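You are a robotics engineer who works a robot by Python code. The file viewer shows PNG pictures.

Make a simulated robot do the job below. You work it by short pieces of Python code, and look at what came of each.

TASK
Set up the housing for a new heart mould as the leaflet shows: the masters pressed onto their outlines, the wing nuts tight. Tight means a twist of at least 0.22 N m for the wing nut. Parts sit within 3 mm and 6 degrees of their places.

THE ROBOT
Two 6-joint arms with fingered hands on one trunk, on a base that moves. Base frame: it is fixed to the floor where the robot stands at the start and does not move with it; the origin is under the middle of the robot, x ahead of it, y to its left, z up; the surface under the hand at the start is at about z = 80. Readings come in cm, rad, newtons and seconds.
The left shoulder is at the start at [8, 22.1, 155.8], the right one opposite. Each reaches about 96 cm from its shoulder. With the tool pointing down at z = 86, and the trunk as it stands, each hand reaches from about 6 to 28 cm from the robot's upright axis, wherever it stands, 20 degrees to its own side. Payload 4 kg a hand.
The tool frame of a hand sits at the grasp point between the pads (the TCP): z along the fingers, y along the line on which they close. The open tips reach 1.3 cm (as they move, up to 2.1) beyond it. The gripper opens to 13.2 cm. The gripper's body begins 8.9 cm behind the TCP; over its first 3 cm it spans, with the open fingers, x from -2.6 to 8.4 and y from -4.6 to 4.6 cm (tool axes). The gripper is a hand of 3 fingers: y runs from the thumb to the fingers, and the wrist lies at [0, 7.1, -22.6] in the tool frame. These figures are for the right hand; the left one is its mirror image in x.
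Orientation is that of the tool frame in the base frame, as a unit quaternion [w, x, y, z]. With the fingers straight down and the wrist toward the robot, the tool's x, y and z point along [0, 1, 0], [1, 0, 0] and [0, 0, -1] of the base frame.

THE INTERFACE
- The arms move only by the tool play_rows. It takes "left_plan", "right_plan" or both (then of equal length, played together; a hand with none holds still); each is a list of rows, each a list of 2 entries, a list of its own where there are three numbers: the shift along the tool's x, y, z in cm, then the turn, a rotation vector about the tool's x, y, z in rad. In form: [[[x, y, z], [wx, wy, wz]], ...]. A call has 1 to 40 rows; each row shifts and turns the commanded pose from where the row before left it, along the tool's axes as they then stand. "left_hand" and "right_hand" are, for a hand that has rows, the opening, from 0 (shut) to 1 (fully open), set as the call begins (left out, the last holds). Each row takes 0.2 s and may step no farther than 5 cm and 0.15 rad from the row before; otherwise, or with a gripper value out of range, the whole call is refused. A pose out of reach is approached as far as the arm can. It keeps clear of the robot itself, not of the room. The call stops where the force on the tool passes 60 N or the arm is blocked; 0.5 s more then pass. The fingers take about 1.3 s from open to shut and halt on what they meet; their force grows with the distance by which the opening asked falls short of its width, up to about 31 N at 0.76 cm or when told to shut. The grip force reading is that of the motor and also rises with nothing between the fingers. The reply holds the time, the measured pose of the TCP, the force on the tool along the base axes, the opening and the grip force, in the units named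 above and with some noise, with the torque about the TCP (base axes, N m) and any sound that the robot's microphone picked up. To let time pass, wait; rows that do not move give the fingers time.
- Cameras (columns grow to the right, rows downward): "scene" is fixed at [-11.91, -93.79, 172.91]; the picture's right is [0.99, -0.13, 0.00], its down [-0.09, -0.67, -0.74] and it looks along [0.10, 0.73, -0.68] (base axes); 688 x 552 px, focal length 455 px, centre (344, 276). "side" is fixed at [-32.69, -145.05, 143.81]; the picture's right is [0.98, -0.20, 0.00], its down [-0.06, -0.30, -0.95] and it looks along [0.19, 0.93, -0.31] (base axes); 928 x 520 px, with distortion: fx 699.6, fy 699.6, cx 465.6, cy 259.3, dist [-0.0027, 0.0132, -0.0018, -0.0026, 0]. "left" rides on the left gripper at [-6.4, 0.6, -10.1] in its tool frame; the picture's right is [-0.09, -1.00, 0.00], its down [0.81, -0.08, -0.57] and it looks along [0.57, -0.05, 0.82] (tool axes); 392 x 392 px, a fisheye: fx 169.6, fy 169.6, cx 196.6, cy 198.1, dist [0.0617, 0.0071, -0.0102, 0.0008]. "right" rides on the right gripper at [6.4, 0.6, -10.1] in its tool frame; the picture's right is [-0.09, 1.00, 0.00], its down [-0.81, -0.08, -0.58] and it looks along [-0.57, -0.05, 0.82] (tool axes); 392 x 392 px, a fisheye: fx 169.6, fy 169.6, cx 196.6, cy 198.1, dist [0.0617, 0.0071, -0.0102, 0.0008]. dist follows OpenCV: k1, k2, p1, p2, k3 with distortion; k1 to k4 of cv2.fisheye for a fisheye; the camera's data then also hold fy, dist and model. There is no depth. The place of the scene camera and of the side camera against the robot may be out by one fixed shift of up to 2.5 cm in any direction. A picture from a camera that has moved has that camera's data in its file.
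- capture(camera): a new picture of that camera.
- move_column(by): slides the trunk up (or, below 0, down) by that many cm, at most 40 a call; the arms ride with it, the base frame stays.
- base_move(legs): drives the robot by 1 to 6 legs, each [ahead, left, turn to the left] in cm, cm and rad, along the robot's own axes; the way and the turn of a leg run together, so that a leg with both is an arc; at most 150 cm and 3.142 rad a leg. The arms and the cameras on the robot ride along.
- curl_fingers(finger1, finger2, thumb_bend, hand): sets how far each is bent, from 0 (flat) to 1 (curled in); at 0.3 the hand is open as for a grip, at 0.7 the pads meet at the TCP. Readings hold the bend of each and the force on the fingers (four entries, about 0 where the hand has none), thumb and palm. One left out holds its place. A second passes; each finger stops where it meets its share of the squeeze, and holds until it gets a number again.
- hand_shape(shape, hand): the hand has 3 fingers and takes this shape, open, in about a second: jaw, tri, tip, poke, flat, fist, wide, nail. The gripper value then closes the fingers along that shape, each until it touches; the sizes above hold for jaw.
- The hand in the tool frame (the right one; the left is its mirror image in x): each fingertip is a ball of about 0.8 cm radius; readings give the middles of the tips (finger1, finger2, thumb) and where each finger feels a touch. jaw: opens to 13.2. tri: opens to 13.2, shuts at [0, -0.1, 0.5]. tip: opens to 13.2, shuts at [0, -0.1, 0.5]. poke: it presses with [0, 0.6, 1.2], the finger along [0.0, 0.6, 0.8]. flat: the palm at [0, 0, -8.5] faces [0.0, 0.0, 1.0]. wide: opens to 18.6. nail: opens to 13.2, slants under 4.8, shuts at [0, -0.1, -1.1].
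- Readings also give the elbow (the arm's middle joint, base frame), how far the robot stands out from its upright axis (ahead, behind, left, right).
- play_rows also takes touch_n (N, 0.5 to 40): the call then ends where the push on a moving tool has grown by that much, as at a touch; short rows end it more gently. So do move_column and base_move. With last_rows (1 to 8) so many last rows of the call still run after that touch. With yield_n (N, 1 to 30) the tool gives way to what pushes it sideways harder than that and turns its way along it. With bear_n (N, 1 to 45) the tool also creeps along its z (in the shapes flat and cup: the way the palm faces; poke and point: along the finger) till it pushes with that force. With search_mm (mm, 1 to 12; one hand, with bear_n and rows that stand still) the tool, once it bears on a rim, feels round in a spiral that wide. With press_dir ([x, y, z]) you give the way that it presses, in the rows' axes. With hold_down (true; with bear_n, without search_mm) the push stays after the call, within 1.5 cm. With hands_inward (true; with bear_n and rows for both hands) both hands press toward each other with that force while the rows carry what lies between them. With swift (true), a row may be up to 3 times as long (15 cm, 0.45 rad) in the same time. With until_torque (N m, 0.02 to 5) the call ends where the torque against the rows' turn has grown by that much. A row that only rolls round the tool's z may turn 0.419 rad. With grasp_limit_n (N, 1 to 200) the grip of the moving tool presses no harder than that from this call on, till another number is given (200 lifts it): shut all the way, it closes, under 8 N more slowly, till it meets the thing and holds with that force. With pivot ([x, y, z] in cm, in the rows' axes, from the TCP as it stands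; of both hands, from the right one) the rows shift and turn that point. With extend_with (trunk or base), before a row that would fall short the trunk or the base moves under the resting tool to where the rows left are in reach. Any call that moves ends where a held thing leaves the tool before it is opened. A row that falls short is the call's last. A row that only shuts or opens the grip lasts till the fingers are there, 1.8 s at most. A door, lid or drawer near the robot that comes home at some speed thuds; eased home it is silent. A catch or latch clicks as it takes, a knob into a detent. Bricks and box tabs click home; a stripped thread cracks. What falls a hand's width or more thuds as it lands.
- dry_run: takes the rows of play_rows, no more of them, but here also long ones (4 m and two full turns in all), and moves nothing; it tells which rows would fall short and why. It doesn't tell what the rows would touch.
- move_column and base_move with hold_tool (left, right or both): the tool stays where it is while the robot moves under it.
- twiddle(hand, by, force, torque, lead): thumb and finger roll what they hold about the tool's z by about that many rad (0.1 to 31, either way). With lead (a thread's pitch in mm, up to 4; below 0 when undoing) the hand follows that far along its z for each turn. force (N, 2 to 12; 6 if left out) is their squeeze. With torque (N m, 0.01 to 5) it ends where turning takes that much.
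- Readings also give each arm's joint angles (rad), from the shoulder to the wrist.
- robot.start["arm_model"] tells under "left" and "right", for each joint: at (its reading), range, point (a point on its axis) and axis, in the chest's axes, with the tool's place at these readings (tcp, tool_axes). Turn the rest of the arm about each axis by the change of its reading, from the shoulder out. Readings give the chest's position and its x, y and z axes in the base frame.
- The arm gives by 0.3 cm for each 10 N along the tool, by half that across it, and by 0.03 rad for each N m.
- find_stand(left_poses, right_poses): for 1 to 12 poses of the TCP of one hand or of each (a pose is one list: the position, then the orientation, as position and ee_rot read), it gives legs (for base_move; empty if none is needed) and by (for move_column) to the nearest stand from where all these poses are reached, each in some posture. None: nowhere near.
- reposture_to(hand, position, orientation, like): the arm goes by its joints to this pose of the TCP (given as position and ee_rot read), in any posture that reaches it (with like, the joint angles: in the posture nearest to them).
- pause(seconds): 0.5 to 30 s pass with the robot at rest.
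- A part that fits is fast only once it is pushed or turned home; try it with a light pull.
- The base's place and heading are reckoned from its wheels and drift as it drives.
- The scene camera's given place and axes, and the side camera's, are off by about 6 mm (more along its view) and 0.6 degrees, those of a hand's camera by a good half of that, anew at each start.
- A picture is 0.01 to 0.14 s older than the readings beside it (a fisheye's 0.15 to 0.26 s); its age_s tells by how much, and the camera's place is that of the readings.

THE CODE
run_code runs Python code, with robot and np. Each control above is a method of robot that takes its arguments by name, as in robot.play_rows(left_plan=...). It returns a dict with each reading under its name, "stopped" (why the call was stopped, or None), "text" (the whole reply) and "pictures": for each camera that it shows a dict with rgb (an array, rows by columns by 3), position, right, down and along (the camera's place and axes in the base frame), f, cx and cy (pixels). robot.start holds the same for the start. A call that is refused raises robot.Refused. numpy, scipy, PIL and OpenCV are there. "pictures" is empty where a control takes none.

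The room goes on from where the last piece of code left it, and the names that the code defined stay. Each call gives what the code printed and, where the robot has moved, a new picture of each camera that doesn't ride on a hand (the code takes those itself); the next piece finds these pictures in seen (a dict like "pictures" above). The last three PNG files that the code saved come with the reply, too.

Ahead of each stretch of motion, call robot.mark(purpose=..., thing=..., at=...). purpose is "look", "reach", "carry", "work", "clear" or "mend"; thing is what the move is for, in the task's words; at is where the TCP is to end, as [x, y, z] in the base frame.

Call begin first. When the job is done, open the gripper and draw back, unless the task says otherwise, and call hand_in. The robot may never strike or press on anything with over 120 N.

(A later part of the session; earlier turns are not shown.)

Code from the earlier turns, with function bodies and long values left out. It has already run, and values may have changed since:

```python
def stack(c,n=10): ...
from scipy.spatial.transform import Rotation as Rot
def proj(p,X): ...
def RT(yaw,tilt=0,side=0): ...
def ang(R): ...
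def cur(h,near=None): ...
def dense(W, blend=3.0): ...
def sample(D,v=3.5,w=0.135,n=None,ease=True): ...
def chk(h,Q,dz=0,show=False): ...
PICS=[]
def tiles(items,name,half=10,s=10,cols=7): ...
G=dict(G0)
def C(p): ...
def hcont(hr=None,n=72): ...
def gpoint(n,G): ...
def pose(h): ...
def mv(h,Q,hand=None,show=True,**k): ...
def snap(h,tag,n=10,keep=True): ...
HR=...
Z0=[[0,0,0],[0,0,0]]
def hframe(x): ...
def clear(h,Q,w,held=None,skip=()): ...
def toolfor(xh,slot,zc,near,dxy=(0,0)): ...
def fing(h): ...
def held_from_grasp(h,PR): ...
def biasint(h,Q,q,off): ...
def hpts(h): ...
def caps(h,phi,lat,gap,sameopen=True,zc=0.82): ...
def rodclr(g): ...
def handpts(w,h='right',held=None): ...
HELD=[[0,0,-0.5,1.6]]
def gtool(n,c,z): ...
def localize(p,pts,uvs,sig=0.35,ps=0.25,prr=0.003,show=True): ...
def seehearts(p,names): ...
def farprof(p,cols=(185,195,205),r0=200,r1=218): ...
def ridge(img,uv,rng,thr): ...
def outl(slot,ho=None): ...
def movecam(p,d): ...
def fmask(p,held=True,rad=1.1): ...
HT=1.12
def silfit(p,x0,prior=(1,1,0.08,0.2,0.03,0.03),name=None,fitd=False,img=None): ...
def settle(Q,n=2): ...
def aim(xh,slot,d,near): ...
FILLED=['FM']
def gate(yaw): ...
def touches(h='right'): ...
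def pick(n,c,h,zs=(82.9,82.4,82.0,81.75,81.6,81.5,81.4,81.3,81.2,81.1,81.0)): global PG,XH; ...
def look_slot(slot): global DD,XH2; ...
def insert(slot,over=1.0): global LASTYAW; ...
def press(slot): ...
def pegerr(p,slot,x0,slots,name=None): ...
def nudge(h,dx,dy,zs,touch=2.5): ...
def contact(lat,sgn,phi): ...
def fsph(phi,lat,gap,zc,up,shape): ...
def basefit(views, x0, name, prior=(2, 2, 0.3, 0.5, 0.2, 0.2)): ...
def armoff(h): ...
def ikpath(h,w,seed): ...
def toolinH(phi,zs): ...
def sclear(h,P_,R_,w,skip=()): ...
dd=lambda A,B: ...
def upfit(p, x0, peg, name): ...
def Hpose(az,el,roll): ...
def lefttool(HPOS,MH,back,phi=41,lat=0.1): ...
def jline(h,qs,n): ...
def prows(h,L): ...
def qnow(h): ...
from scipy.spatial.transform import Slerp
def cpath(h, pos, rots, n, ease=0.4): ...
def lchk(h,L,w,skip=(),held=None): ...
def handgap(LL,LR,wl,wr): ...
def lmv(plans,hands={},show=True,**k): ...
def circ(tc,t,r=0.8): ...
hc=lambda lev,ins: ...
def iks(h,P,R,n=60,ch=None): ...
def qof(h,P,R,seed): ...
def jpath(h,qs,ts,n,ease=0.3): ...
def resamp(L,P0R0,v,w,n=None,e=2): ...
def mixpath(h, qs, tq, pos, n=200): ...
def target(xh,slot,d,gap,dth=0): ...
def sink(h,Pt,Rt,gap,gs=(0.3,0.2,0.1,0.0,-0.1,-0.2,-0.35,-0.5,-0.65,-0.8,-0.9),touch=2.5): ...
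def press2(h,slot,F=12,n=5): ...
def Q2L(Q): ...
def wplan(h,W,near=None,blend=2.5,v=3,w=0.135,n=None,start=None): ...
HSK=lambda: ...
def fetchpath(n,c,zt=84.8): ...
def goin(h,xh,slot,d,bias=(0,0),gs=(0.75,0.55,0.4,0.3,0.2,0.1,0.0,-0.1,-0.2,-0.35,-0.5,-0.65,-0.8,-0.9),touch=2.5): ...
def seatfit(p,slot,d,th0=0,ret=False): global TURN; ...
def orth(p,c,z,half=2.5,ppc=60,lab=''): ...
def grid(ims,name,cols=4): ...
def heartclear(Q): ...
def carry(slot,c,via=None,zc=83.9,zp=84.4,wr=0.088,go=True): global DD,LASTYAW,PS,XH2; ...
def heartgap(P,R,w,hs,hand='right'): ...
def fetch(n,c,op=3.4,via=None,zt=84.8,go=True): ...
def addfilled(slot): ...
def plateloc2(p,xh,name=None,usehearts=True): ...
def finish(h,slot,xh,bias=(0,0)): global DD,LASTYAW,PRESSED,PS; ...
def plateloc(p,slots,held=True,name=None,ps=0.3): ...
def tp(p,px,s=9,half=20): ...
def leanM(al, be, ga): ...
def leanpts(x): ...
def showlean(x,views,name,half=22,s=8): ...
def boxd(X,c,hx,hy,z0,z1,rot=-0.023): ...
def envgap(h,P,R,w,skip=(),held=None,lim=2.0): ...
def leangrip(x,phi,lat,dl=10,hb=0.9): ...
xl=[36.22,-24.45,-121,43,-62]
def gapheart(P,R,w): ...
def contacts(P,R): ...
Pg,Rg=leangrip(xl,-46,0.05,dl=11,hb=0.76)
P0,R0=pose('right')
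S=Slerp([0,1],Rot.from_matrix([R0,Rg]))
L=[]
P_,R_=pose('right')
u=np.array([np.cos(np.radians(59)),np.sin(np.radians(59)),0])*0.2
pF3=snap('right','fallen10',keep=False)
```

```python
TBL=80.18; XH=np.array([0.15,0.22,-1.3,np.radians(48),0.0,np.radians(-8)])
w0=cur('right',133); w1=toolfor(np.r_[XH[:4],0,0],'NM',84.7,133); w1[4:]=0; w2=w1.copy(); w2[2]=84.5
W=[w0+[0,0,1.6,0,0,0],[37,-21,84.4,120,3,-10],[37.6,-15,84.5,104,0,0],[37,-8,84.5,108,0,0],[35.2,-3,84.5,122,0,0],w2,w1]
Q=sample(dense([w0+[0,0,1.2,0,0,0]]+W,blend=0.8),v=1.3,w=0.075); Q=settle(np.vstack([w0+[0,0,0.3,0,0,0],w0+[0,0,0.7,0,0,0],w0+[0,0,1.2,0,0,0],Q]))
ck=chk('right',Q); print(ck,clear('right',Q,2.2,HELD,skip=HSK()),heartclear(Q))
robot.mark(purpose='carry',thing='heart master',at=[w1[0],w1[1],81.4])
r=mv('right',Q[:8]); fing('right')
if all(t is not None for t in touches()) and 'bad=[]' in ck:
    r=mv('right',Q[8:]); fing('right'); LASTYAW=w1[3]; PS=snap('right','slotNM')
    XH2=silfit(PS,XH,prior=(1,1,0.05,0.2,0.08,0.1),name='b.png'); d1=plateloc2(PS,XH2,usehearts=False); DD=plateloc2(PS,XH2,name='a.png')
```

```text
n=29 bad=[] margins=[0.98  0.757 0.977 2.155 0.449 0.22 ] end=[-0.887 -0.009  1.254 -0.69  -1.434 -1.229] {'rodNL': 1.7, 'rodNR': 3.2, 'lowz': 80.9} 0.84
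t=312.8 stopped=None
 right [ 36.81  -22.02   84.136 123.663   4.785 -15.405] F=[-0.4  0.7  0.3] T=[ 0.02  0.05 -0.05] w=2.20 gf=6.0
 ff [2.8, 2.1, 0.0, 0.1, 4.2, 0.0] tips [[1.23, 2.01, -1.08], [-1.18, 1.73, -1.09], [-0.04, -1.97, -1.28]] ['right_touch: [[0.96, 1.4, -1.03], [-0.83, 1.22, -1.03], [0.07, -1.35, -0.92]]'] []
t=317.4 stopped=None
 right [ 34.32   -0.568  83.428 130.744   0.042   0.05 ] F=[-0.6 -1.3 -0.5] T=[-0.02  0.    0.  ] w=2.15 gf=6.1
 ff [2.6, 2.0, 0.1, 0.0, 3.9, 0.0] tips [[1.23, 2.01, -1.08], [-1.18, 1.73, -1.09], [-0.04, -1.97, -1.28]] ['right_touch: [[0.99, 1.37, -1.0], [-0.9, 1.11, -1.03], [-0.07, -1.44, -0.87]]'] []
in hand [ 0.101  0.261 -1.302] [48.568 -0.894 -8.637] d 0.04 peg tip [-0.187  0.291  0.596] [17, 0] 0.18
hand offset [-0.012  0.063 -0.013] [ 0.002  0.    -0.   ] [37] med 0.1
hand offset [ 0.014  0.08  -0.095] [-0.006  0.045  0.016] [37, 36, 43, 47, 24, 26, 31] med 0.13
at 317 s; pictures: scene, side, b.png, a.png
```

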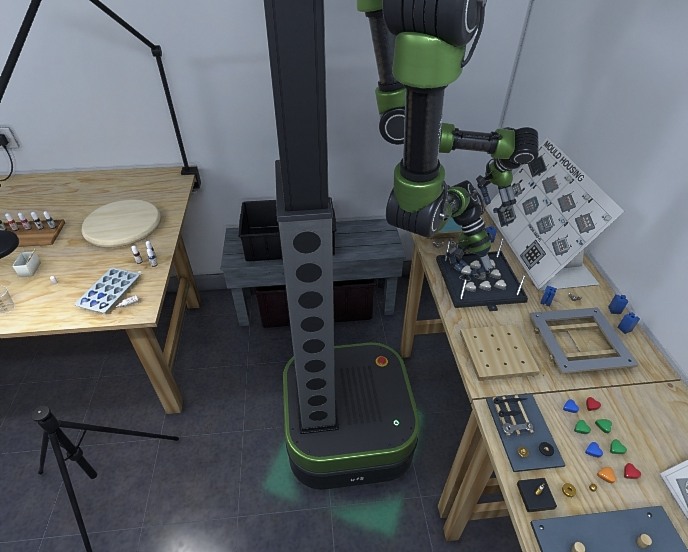

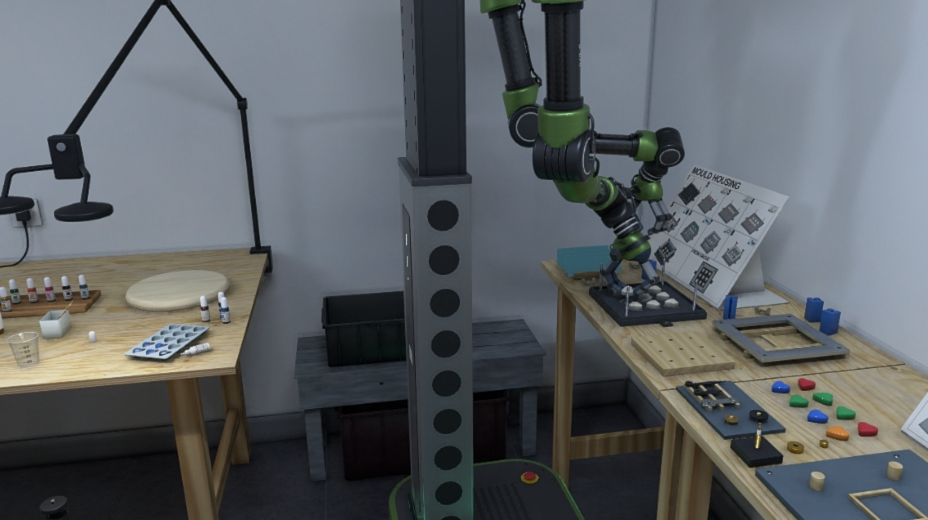

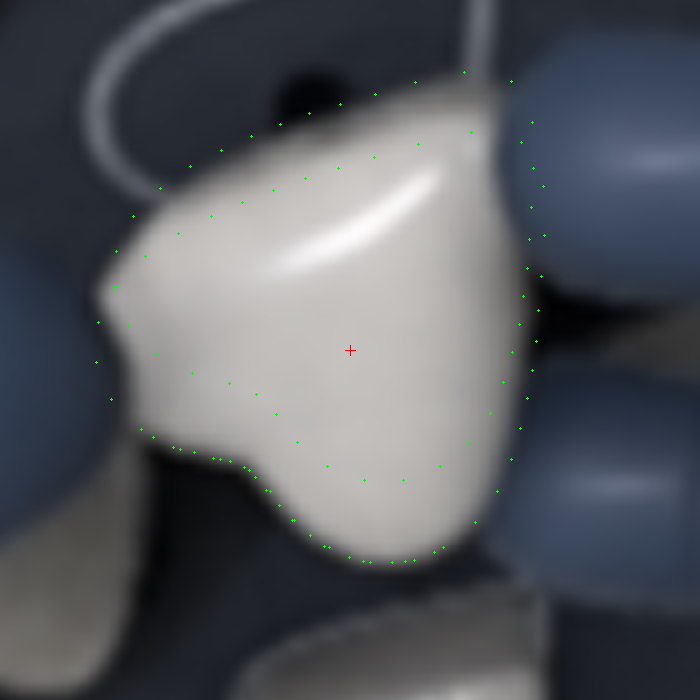

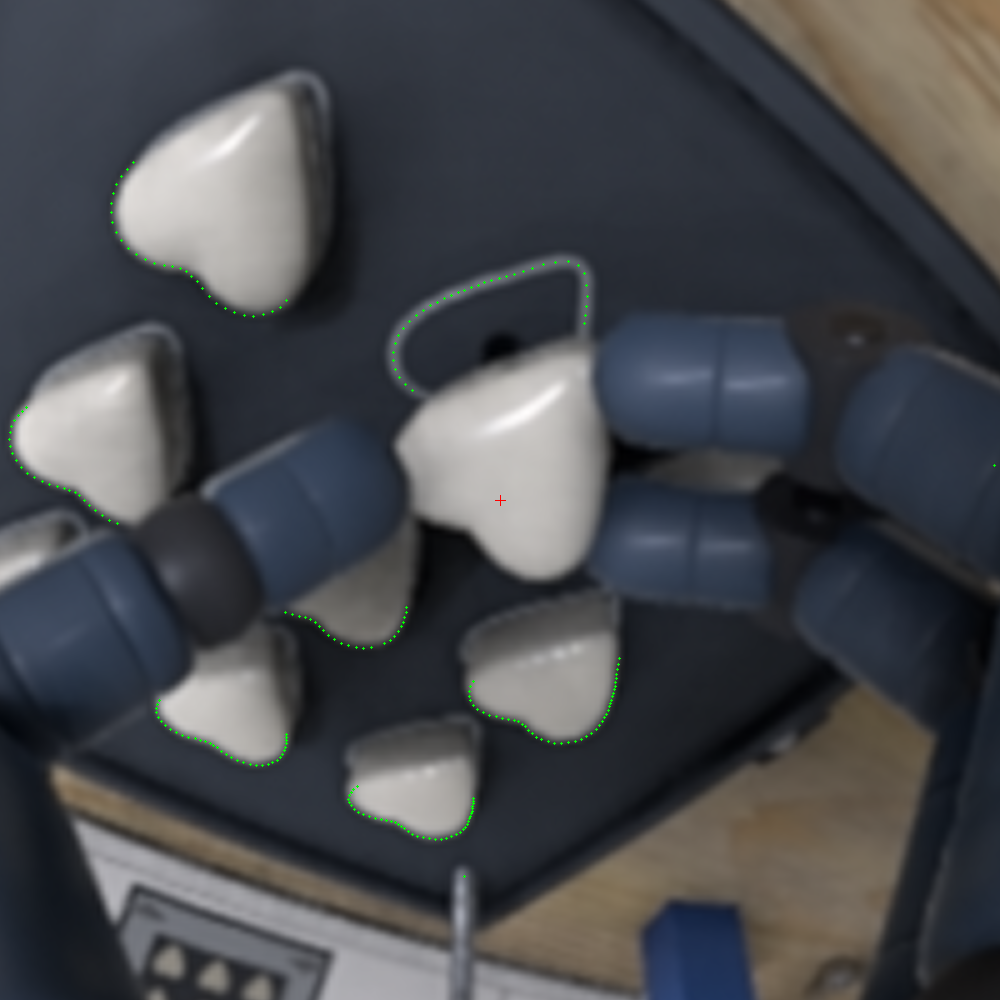

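```python
for t0 in(-12,-16):
    x_=silfit(PS,np.r_[0.1,0.26,-1.3,np.radians(48),0,np.radians(t0)],prior=(1,1,0.05,0.2,0.1,0.15),name='b.png' if t0==-12 else 'c.png')
```

```text
in hand [ 0.279  0.211 -1.271] [ 52.556  -0.475 -25.039] d 0.03 peg tip [-0.533  0.226  0.469] [18, 20] 0.33
in hand [ 0.298  0.205 -1.278] [ 52.871  -0.331 -26.187] d 0.03 peg tip [-0.549  0.216  0.445] [18, 22] 0.33
at 317 s; pictures: b.png, c.png
```

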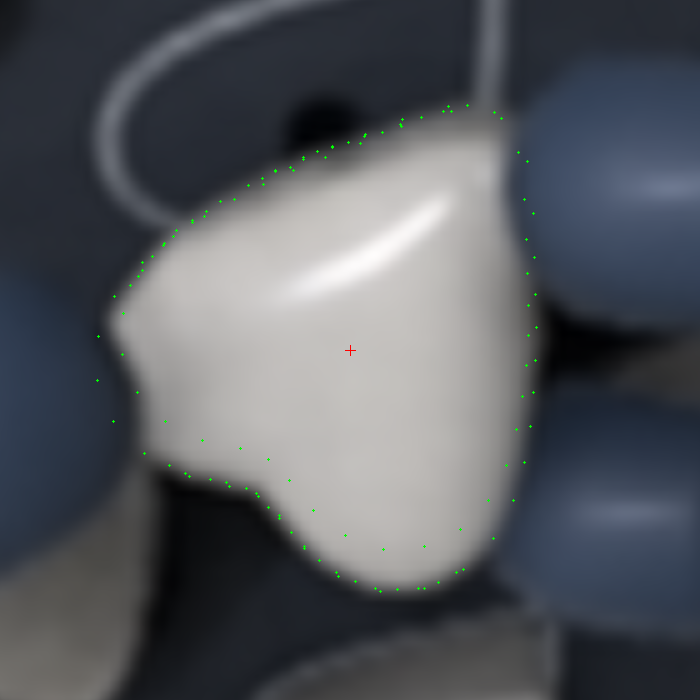

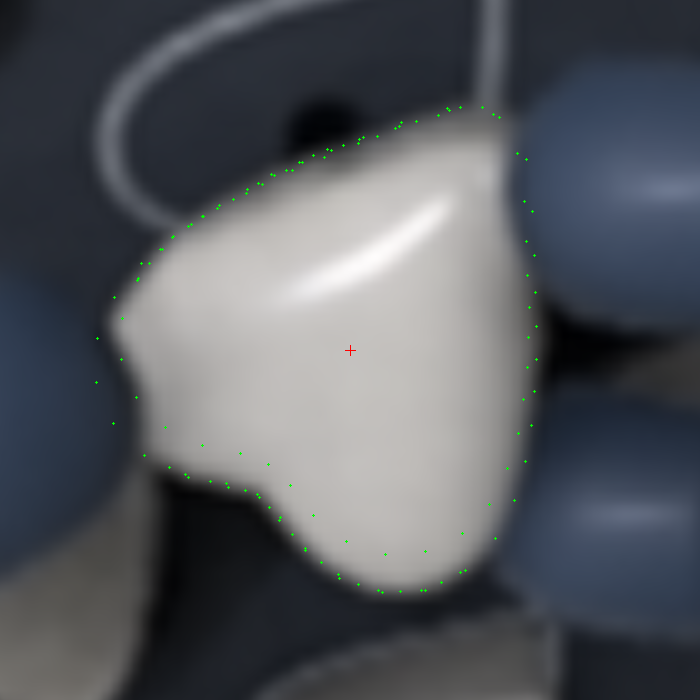

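```python
xa=np.r_[0.1,0.26,-1.3,np.radians(49),0,np.radians(-10)]; xb=np.r_[0.28,0.21,-1.27,np.radians(52.5),0,np.radians(-25)]
tiles([(pF3,[197,192],'tray'),(PS,[197,192],'now'),(PICS[20],[197,192],'NR +5')],'a.png',half=30,s=9,cols=3)
sc=stack('scene',16); sd=stack('side',16); sc['tag']='scene'; sd['tag']='side'; P_,R_=pose('right'); its=[]
for p in(sd,sc):
    for x_ in(xa,xb):
        c_,M_=hframe(x_); K=[(np.c_[hcont(HR-.05),np.full(72,l)]@M_.T+c_)@R_.T+P_+DD[:3] for l in(0,-HT)]
        its.append((p,proj(C(p),K[0].mean(0)),'',proj(C(p),K[0])[::3],proj(C(p),K[1])[::3]))
tiles(its,'b.png',half=14,s=20,cols=2)
```

```text
at 317 s; pictures: a.png, b.png
```

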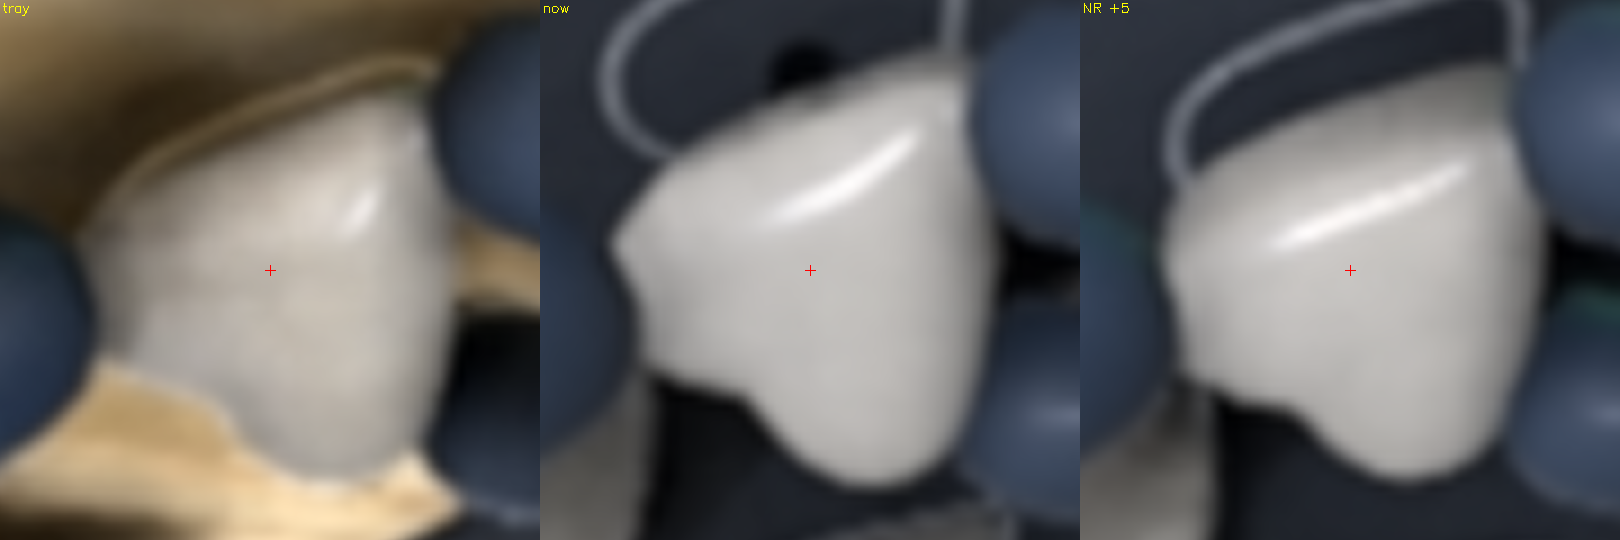

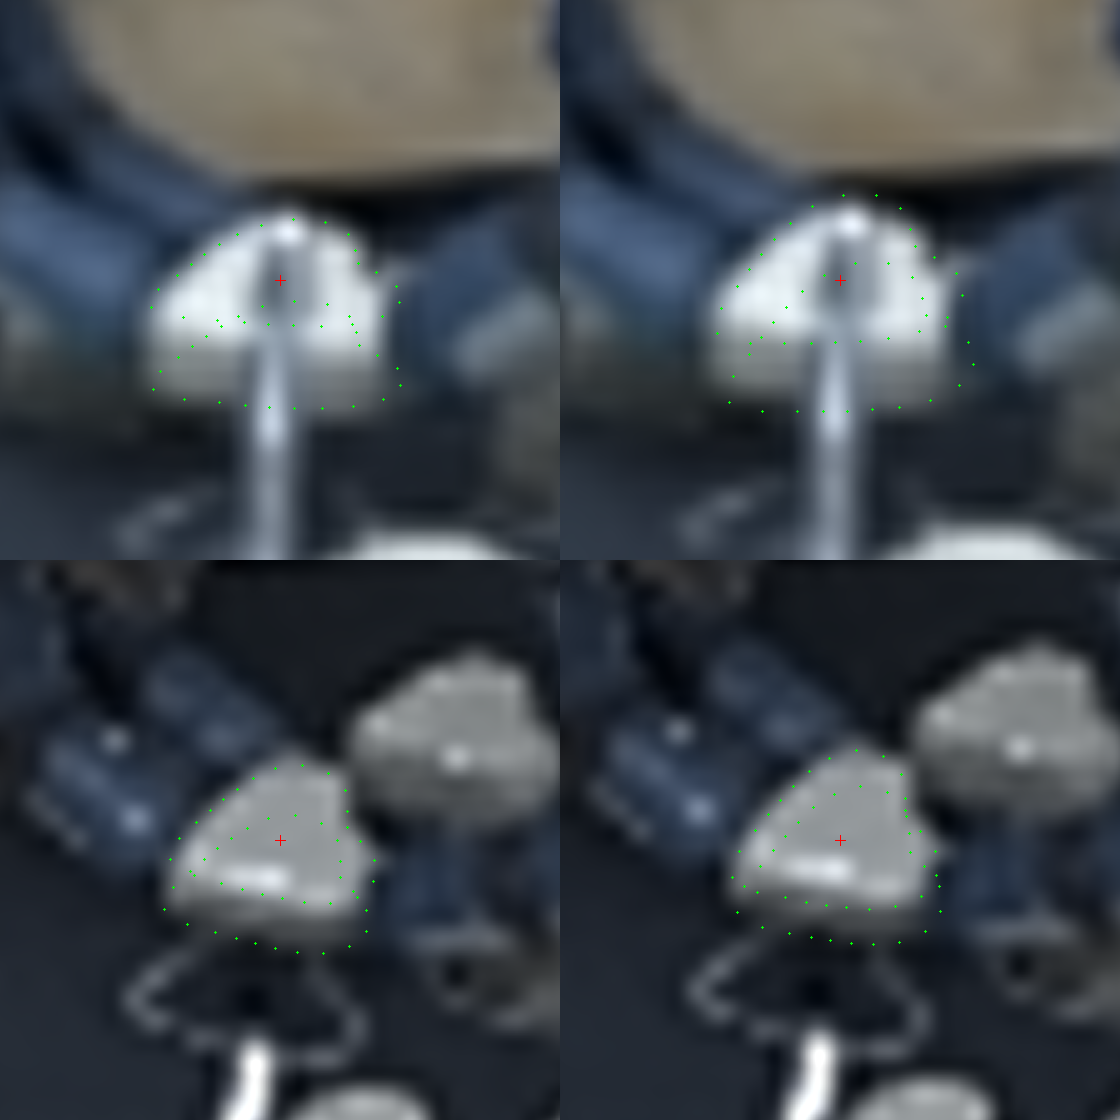

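```python
XT=silfit(PS,np.r_[0.2,0.24,-1.29,np.radians(50.5),0,np.radians(-17.5)],prior=(1,1,0.04,0.2,0.05,0.004),name='b.png')
DD=0.7*d1+0.3*DD
c_,M_=hframe(XT); tip=c_-M_[:,2]*(HT+0.8); yaw=np.degrees(np.pi+G['pt']-XT[3]); hole=np.r_[gpoint('h_NM',G)[:2]-DD[:2],81.64]
Rt=RT(yaw,0,8); Pt=hole-Rt@(tip+[0.03,-0.02,0]); P0,R0=pose('right'); print(yaw,tip,Pt,P0)
S=Slerp([0,1],Rot.from_matrix([R0,Rt])); g0=P0[2]-Pt[2]; gs=list(np.linspace(g0,0.5,4)[1:])+[0.35,0.22,0.1,0,-0.1,-0.2,-0.3,-0.4,-0.5]; L=[]
for i,g in enumerate(gs):
    u=min(1,(i+1)/3); L.append((np.r_[P0[:2]+(Pt[:2]-P0[:2])*u,Pt[2]+g],S(u).as_matrix()))
robot.mark(purpose='carry',thing='heart master',at=(Pt-[0,0,0.7]).tolist())
r=lmv({'right':L},touch_n=2.0); fing('right'); print('tip over plate',(pose('right')[0][2]-Pt[2]).round(2))
PS=snap('right','inNM'); DD=plateloc2(PS,XT,name='a.png'); XT2=silfit(PS,XT,prior=(1,1,0.04,0.2,0.05,0.004),name='b.png')
```

```text
in hand [ 0.173  0.234 -1.252] [ 51.383  -1.524 -17.509] d -0.0 peg tip [-0.404  0.284  0.579] [18, 21] 0.39
127.27925812072733 [-0.404  0.284  0.579] [34.026 -1.044 82.265] [34.32  -0.568 83.428]
t=320.3 stopped=stopped in row 12 (right hand): the force on the tool changed by as much as was asked; the commanded pose now lies on the row's line, as far along as the tool got
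 right [ 34.154  -1.042  81.925 127.28   -0.082   8.282] F=[0.6 1.4 0.1] T=[0.01 0.01 0.01] w=2.10 gf=6.2
 ff [1.7, 2.3, 0.1, 0.0, 3.0, 0.0] tips [[1.09, 1.88, -1.05], [-1.22, 1.7, -1.33], [0.04, -1.89, -1.16]] ['right_touch: [[0.87, 1.34, -0.62], [-1.04, 1.09, -0.95], [-0.14, -1.34, -0.85]]'] []
tip over plate -0.34
hand offset [-0.071 -0.082 -0.083] [-0.011  0.032  0.017] [39, 44, 48, 36, 33] med 0.12
in hand [ 0.145  0.107 -1.231] [ 54.375  -8.338 -17.528] d 0.02 peg tip [-0.431  0.381  0.58 ] [17, 19] 0.37
at 320 s; pictures: scene, side, a.png, b.png
```

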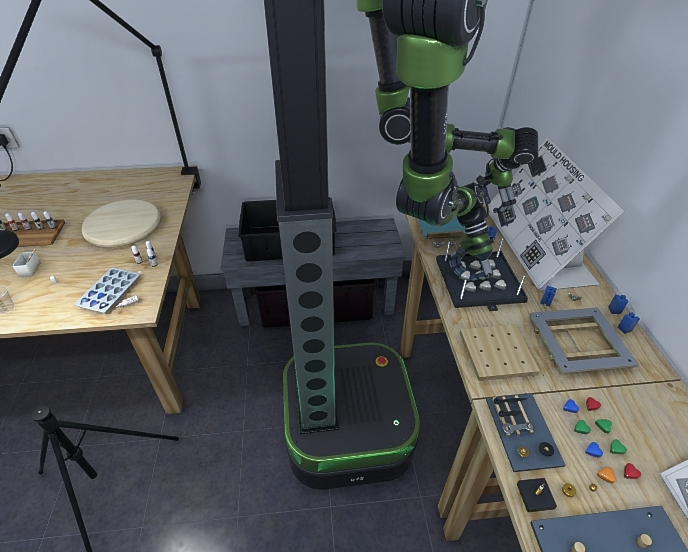

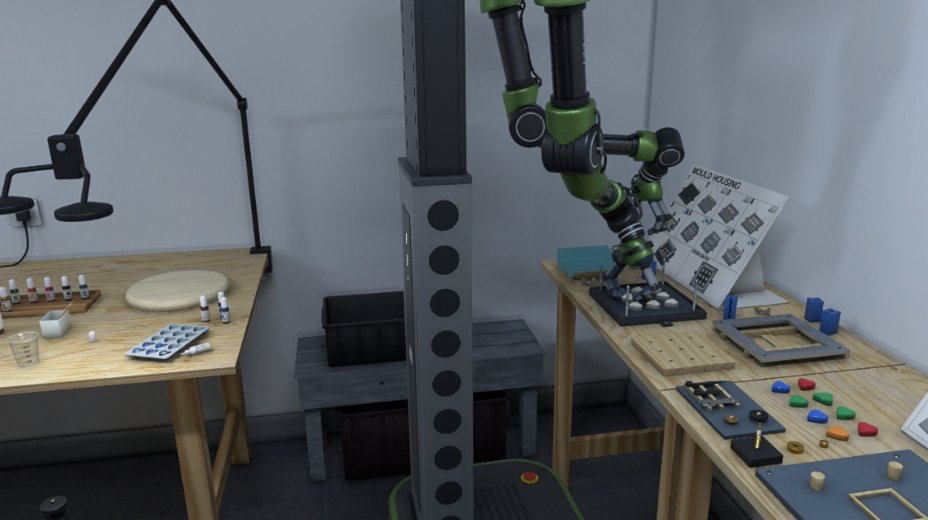

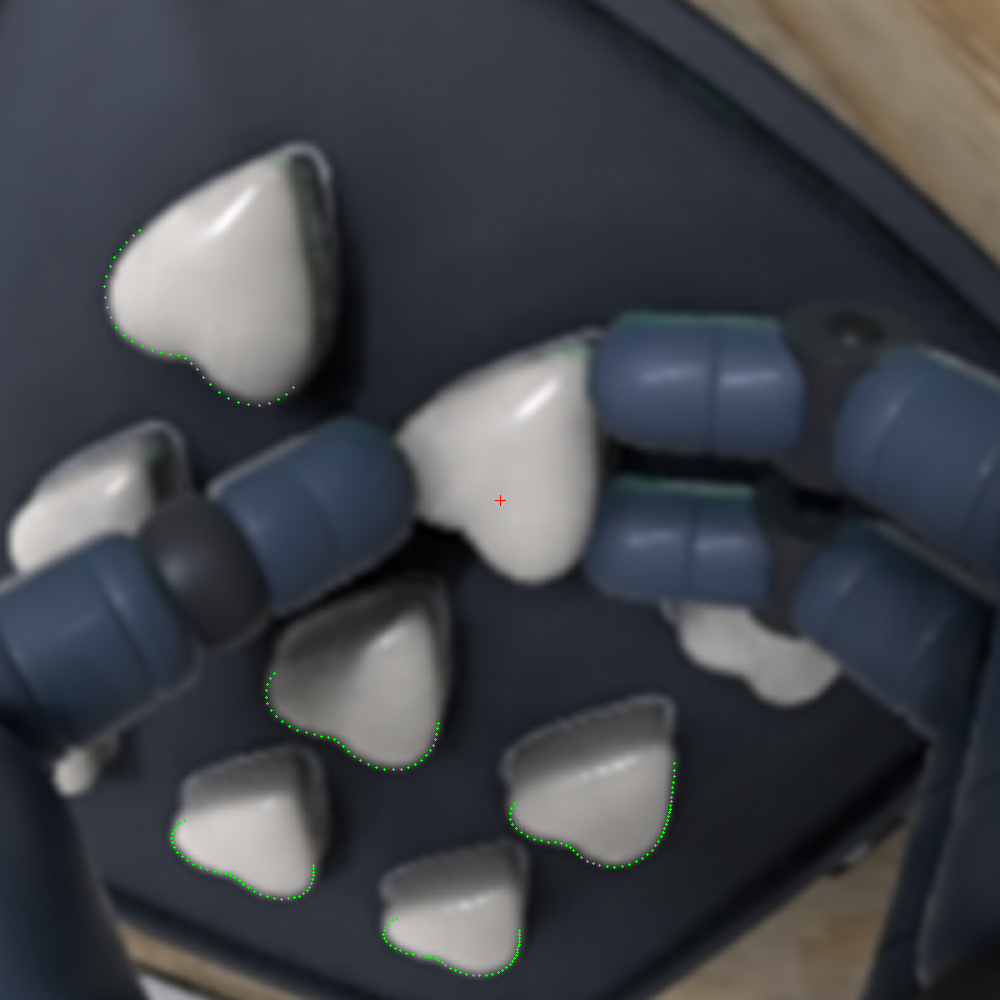

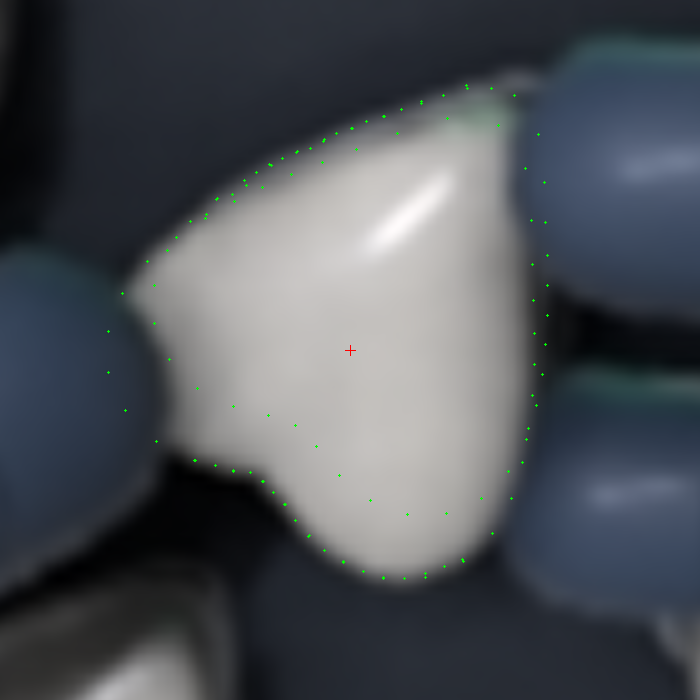

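```python
sc=stack('scene',16); sd=stack('side',16); sc['tag']='scene'; sd['tag']='side'; P_,R_=pose('right'); its=[]; XS=[]
for t0 in(-18,-25,-32):
    XS.append(silfit(PS,np.r_[0.2,0.15,-1.25,np.radians(54),np.radians(-6),np.radians(t0)],prior=(1,1,0.1,0.2,0.1,0.004)))
    c_,M_=hframe(XS[-1]); print('   world tip',P_+DD[:3]+R_@(c_-M_[:,2]*(HT+0.8))-np.r_[gpoint('h_NM',G)[:2],81.64],'top',P_+DD[:3]+R_@c_-np.r_[gpoint('h_NM',G)[:2],81.64],'normal',R_@M_[:,2])
for p in(sd,sc):
    for x_ in XS:
        c_,M_=hframe(x_); K=[(np.c_[hcont(HR-.05),np.full(72,l)]@M_.T+c_)@R_.T+P_+DD[:3] for l in(0,-HT)]
        its.append((p,proj(C(p),np.r_[gpoint('h_NM',G)[:2],82.8]),'',proj(C(p),K[0])[::3],proj(C(p),K[1])[::3]))
tiles(its,'b.png',half=14,s=18,cols=3)
```

```text
in hand [ 0.12   0.077 -1.183] [ 55.295 -10.64  -18.008] d 0.03 peg tip [-0.47   0.426  0.61 ] [17, 16] 0.27
   world tip [ 0.033  0.032 -0.47 ] top [-0.016 -0.44   1.39 ] normal [-0.026 -0.246  0.969]
in hand [ 0.289  0.087 -1.28 ] [ 55.785  -7.173 -24.996] d 0.04 peg tip [-0.52   0.319  0.446] [16, 1] 0.23
   world tip [ 0.156 -0.008 -0.314] top [-0.145 -0.525  1.511] normal [-0.156 -0.269  0.95 ]
in hand [ 0.296  0.109 -1.237] [ 53.9    -0.164 -32.   ] d 0.04 peg tip [-0.721  0.115  0.391] [16, 2] 0.23
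   world tip [ 0.444 -0.045 -0.289] top [-0.169 -0.515  1.469] normal [-0.319 -0.245  0.916]
at 320 s; pictures: b.png
```

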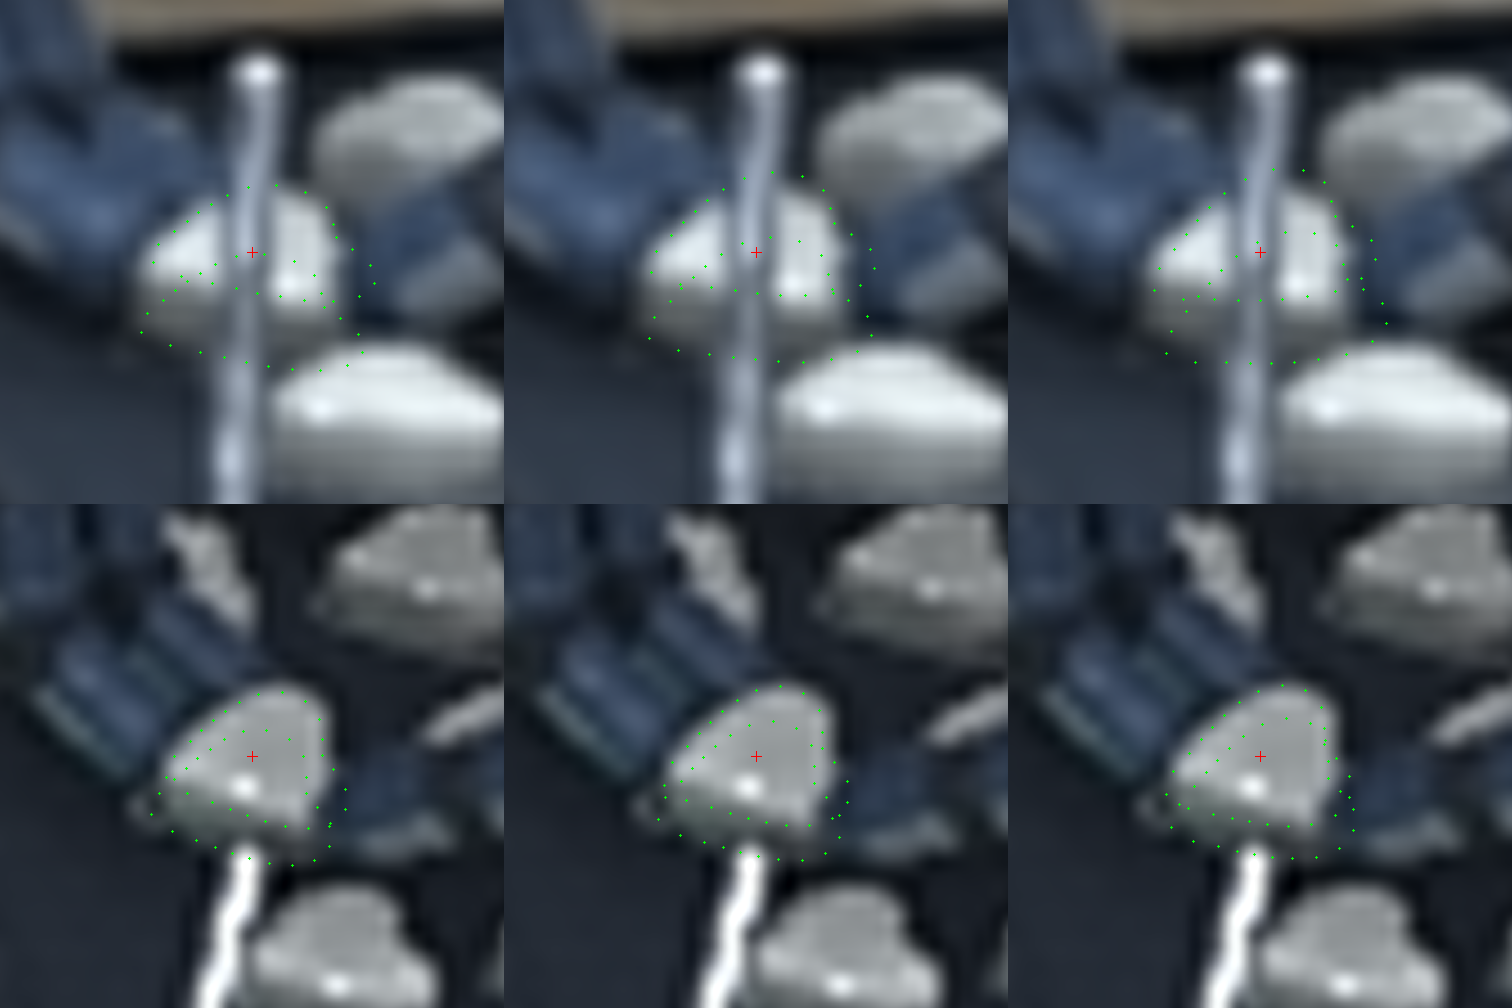

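```python
hs=[np.r_[gpoint('h_'+s,G)[:2],np.pi+G['pt']] for s in FILLED]; P_,R_=pose('right')
print('now',heartgap(P_+DD[:3],R_,1.9,hs))
for yw in(124,127,131):
  for tl in(0,4):
    out=[]
    for z in(82.0,81.8,81.6,81.45):
        R=RT(yw,tl,0); P=np.r_[gpoint('h_NM',G)[:2],0]-R@[0.15,0.15,-1.22]; P[2]=z; out.append(heartgap(P,R,1.95,hs))
    print(yw,tl,P[:2],out)
print('MR case',heartgap(np.array([38.68,-4.89,81.31]),RT(-137,-2.4),2.2,[h_ for h_,s in zip(hs,FILLED) if s in('FR','MM','FM')]))
```

```text
now -0.1
124 0 [34.301 -0.631] [np.float64(-0.13), np.float64(-0.28), np.float64(-0.44), np.float64(-0.55)]
124 4 [34.253 -0.56 ] [np.float64(0.03), np.float64(-0.13), np.float64(-0.27), np.float64(-0.39)]
127 0 [34.303 -0.62 ] [np.float64(-0.07), np.float64(-0.22), np.float64(-0.36), np.float64(-0.46)]
127 4 [34.251 -0.552] [np.float64(0.07), np.float64(-0.08), np.float64(-0.2), np.float64(-0.31)]
131 0 [34.304 -0.605] [np.float64(0.02), np.float64(-0.11), np.float64(-0.23), np.float64(-0.32)]
131 4 [34.248 -0.541] [np.float64(0.15), np.float64(0.02), np.float64(-0.09), np.float64(-0.19)]
MR case 0.71
at 320 s; pictures: none, as the robot has not moved
```

```python
Rt=RT(124.5,2,0); Pt=np.r_[gpoint('h_NM',G)[:2]-DD[:2],0]-Rt@[0.15,0.15,-1.22]; Pt[2]=81.88
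L=cpath('right',[(1,Pt)],[(1,Rt)],6,ease=0.2); L+=[(Pt-[0,0,0.08],Rt)]*2; print(Pt)
robot.mark(purpose='work',thing='heart master',at=Pt.tolist())
r=lmv({'right':L},touch_n=5); fing('right')
PS=snap('right','inNM2'); DD=plateloc2(PS,XT,name='a.png'); XT2=silfit(PS,np.r_[0.15,0.15,-1.22,np.radians(54),0,-0.05],prior=(1,1,0.08,0.2,0.1,0.1),name='b.png')
P_,R_=pose('right'); c_,M_=hframe(XT2); print('   world tip',P_+DD[:3]+R_@(c_-M_[:,2]*(HT+0.8))-np.r_[gpoint('h_NM',G)[:2],81.64],'top',P_+DD[:3]+R_@c_-np.r_[gpoint('h_NM',G)[:2],81.64],'normal',R_@M_[:,2],'turn',np.degrees(np.arctan2(*(R_@M_[:,0])[1::-1])-G['pt'])%360-180)
```

```text
[34.348 -0.512 81.88 ]
t=322.0 stopped=stopped in row 6 (right hand): the force on the tool changed by as much as was asked; the commanded pose now lies on the row's line, as far along as the tool got
 right [ 34.141  -0.881  81.858 125.115   0.766   2.928] F=[ 0.5 -2.4  0. ] T=[-0.02  0.    0.  ] w=2.03 gf=5.0
 ff [1.8, 2.3, 0.0, 0.0, 5.0, 0.0] tips [[1.17, 1.76, -1.11], [-1.13, 1.78, -1.09], [-0.03, -1.9, -1.27]] ['right_touch: [[1.11, 1.25, -0.96], [-0.8, 1.15, -0.69], [-0.14, -1.34, -0.81]]'] []
hand offset [-0.055 -0.092 -0.02 ] [-0.005  0.026  0.016] [40, 43, 48, 37, 33] med 0.13
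in hand [ 0.117  0.056 -1.201] [ 56.288  -8.416 -10.608] d 0.03 peg tip [-0.235  0.335  0.666] [18, 22] 0.38
   world tip [-0.04   0.015 -0.475] top [-0.075 -0.382  1.403] normal [-0.018 -0.207  0.978] turn 2.3424680217518414
at 322 s; pictures: scene, side, a.png, b.png
```

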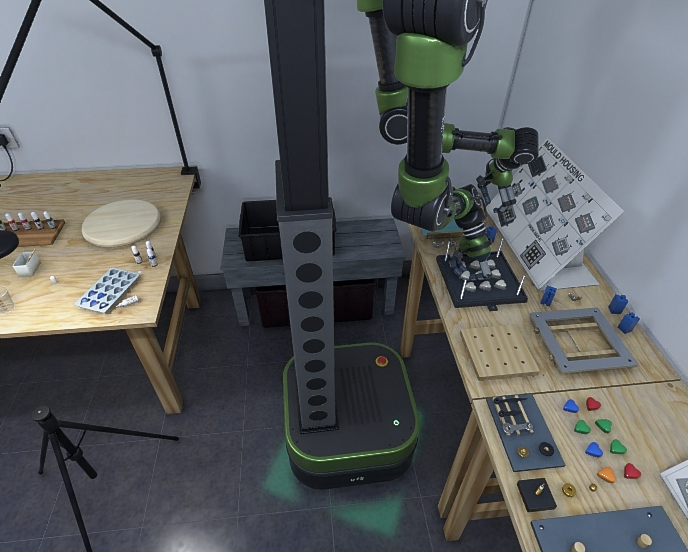

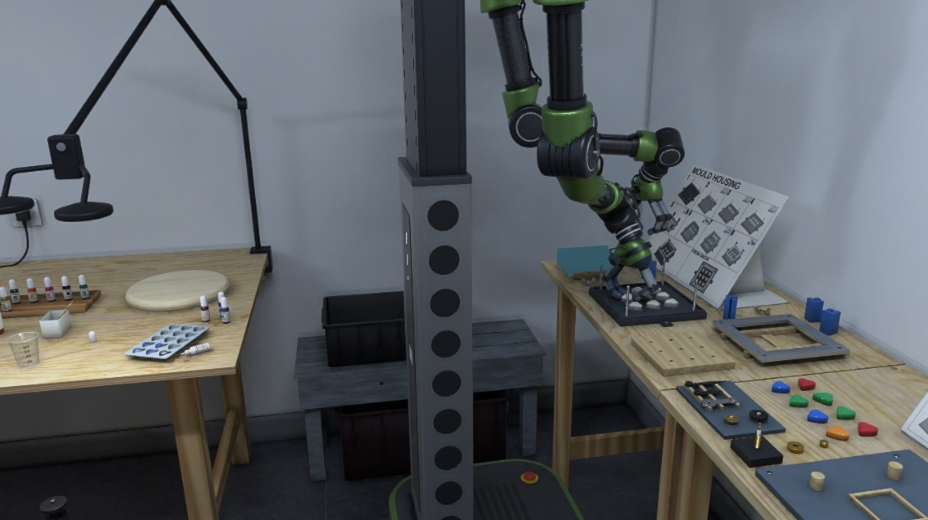

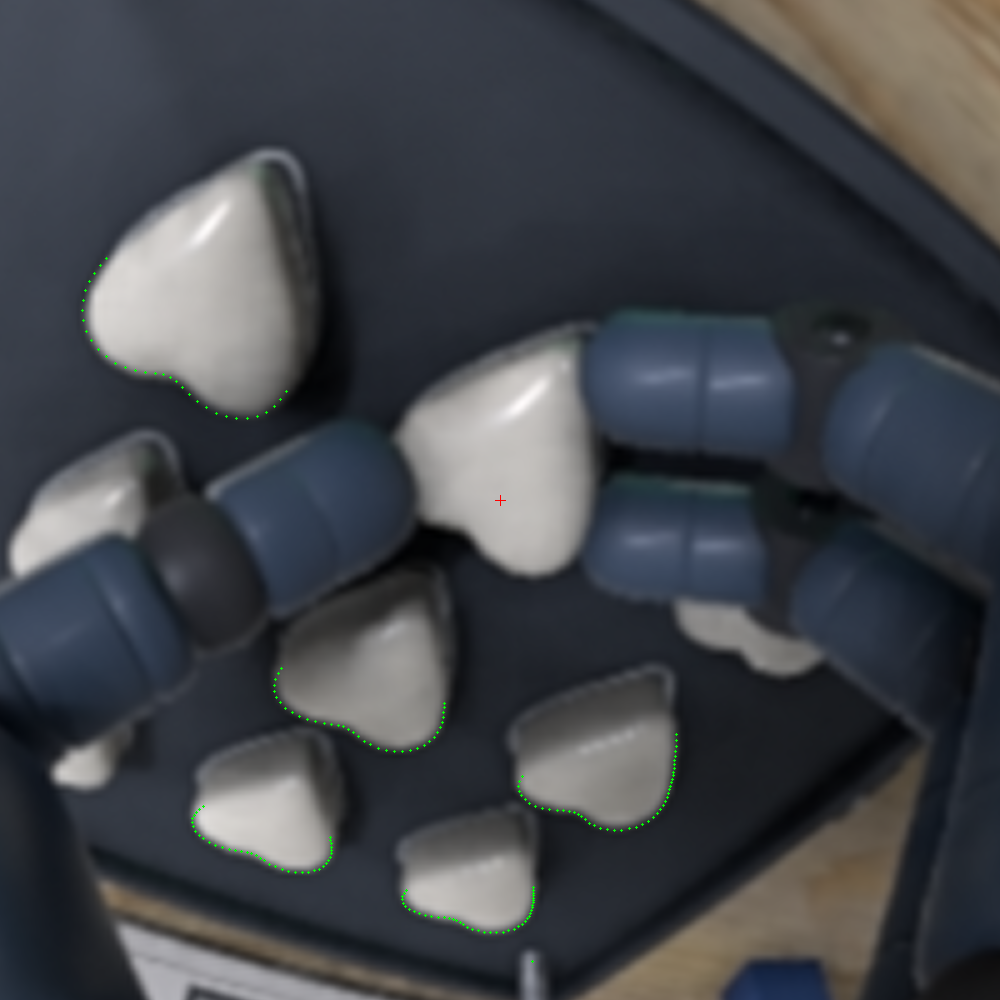

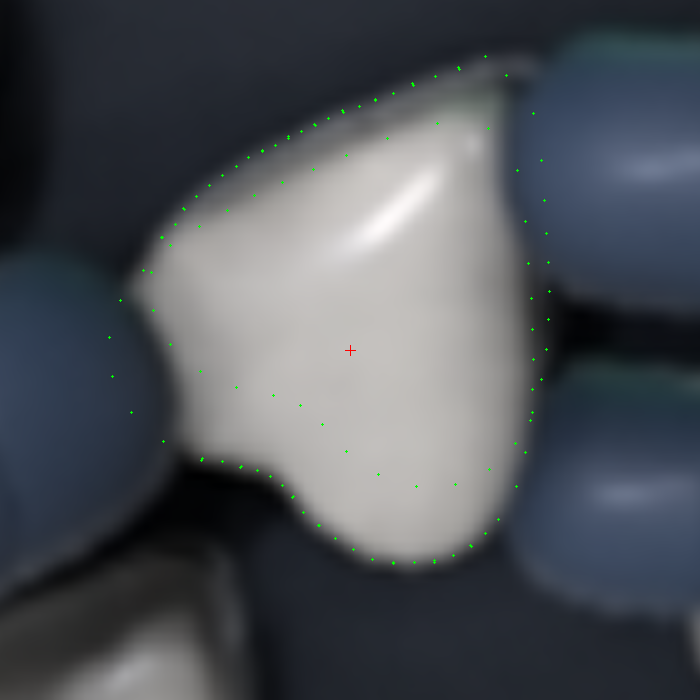

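```python
Rt=RT(123.5,0,1); Pt=np.r_[gpoint('h_NM',G)[:2]-DD[:2],0]-Rt@[0.1,0.12,-1.22]; Pt[2]=81.85
L=[pose('right')]*2+cpath('right',[(1,Pt)],[(1,Rt)],5,ease=0.2); L+=[(Pt-[0,0,0.05],Rt)]*2; print(Pt)
r=lmv({'right':L},{'right':0},touch_n=6,grasp_limit_n=2); fing('right')
PS=snap('right','inNM3'); DD=plateloc2(PS,XT,name='a.png'); XT2=silfit(PS,np.r_[0.15,0.15,-1.22,np.radians(54),0,-0.05],prior=(1,1,0.08,0.2,0.1,0.1),name='b.png')
P_,R_=pose('right'); c_,M_=hframe(XT2); print('   world tip',P_+DD[:3]+R_@(c_-M_[:,2]*(HT+0.8))-np.r_[gpoint('h_NM',G)[:2],81.64],'top',P_+DD[:3]+R_@c_-np.r_[gpoint('h_NM',G)[:2],81.64],'normal',R_@M_[:,2],'turn',np.degrees(np.arctan2(*(R_@M_[:,0])[1::-1])-G['pt'])%360-180)
tiles([seatfit(PS,'NM',DD)],'c.png',half=35,s=10,cols=1)
```

```text
[34.28  -0.555 81.85 ]
t=324.0 stopped=None
 right [ 34.188  -0.519  81.851 123.99    0.433   0.787] F=[-1.9 -1.7  5.2] T=[0.19 0.01 0.08] w=2.04 gf=2.6
 ff [0.1, 4.5, 0.1, 0.1, 1.5, 0.1] tips [[1.17, 1.76, -1.11], [-1.13, 1.78, -1.09], [-0.02, -1.91, -1.21]] ['right_touch: [-, [-1.48, 3.93, -1.0], [-0.19, -1.46, -0.71]]'] []
hand offset [-0.001 -0.102 -0.039] [-0.023  0.042  0.008] [3, 40, 44, 48, 38, 34] med 0.14
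in hand [ 0.167  0.014 -1.196] [60.196 -3.05  11.961] d 0.03 peg tip [0.564 0.116 0.68 ] [16, 25] 0.73
   world tip [-0.449 -0.251 -0.499] top [-0.033 -0.11   1.37 ] normal [0.217 0.073 0.974] turn 5.173783024118478
NM dxy [-0.007 -0.015] dz -0.18 turn 5.5 20 0.35
at 324 s; pictures: scene, side, a.png, b.png, c.png
```

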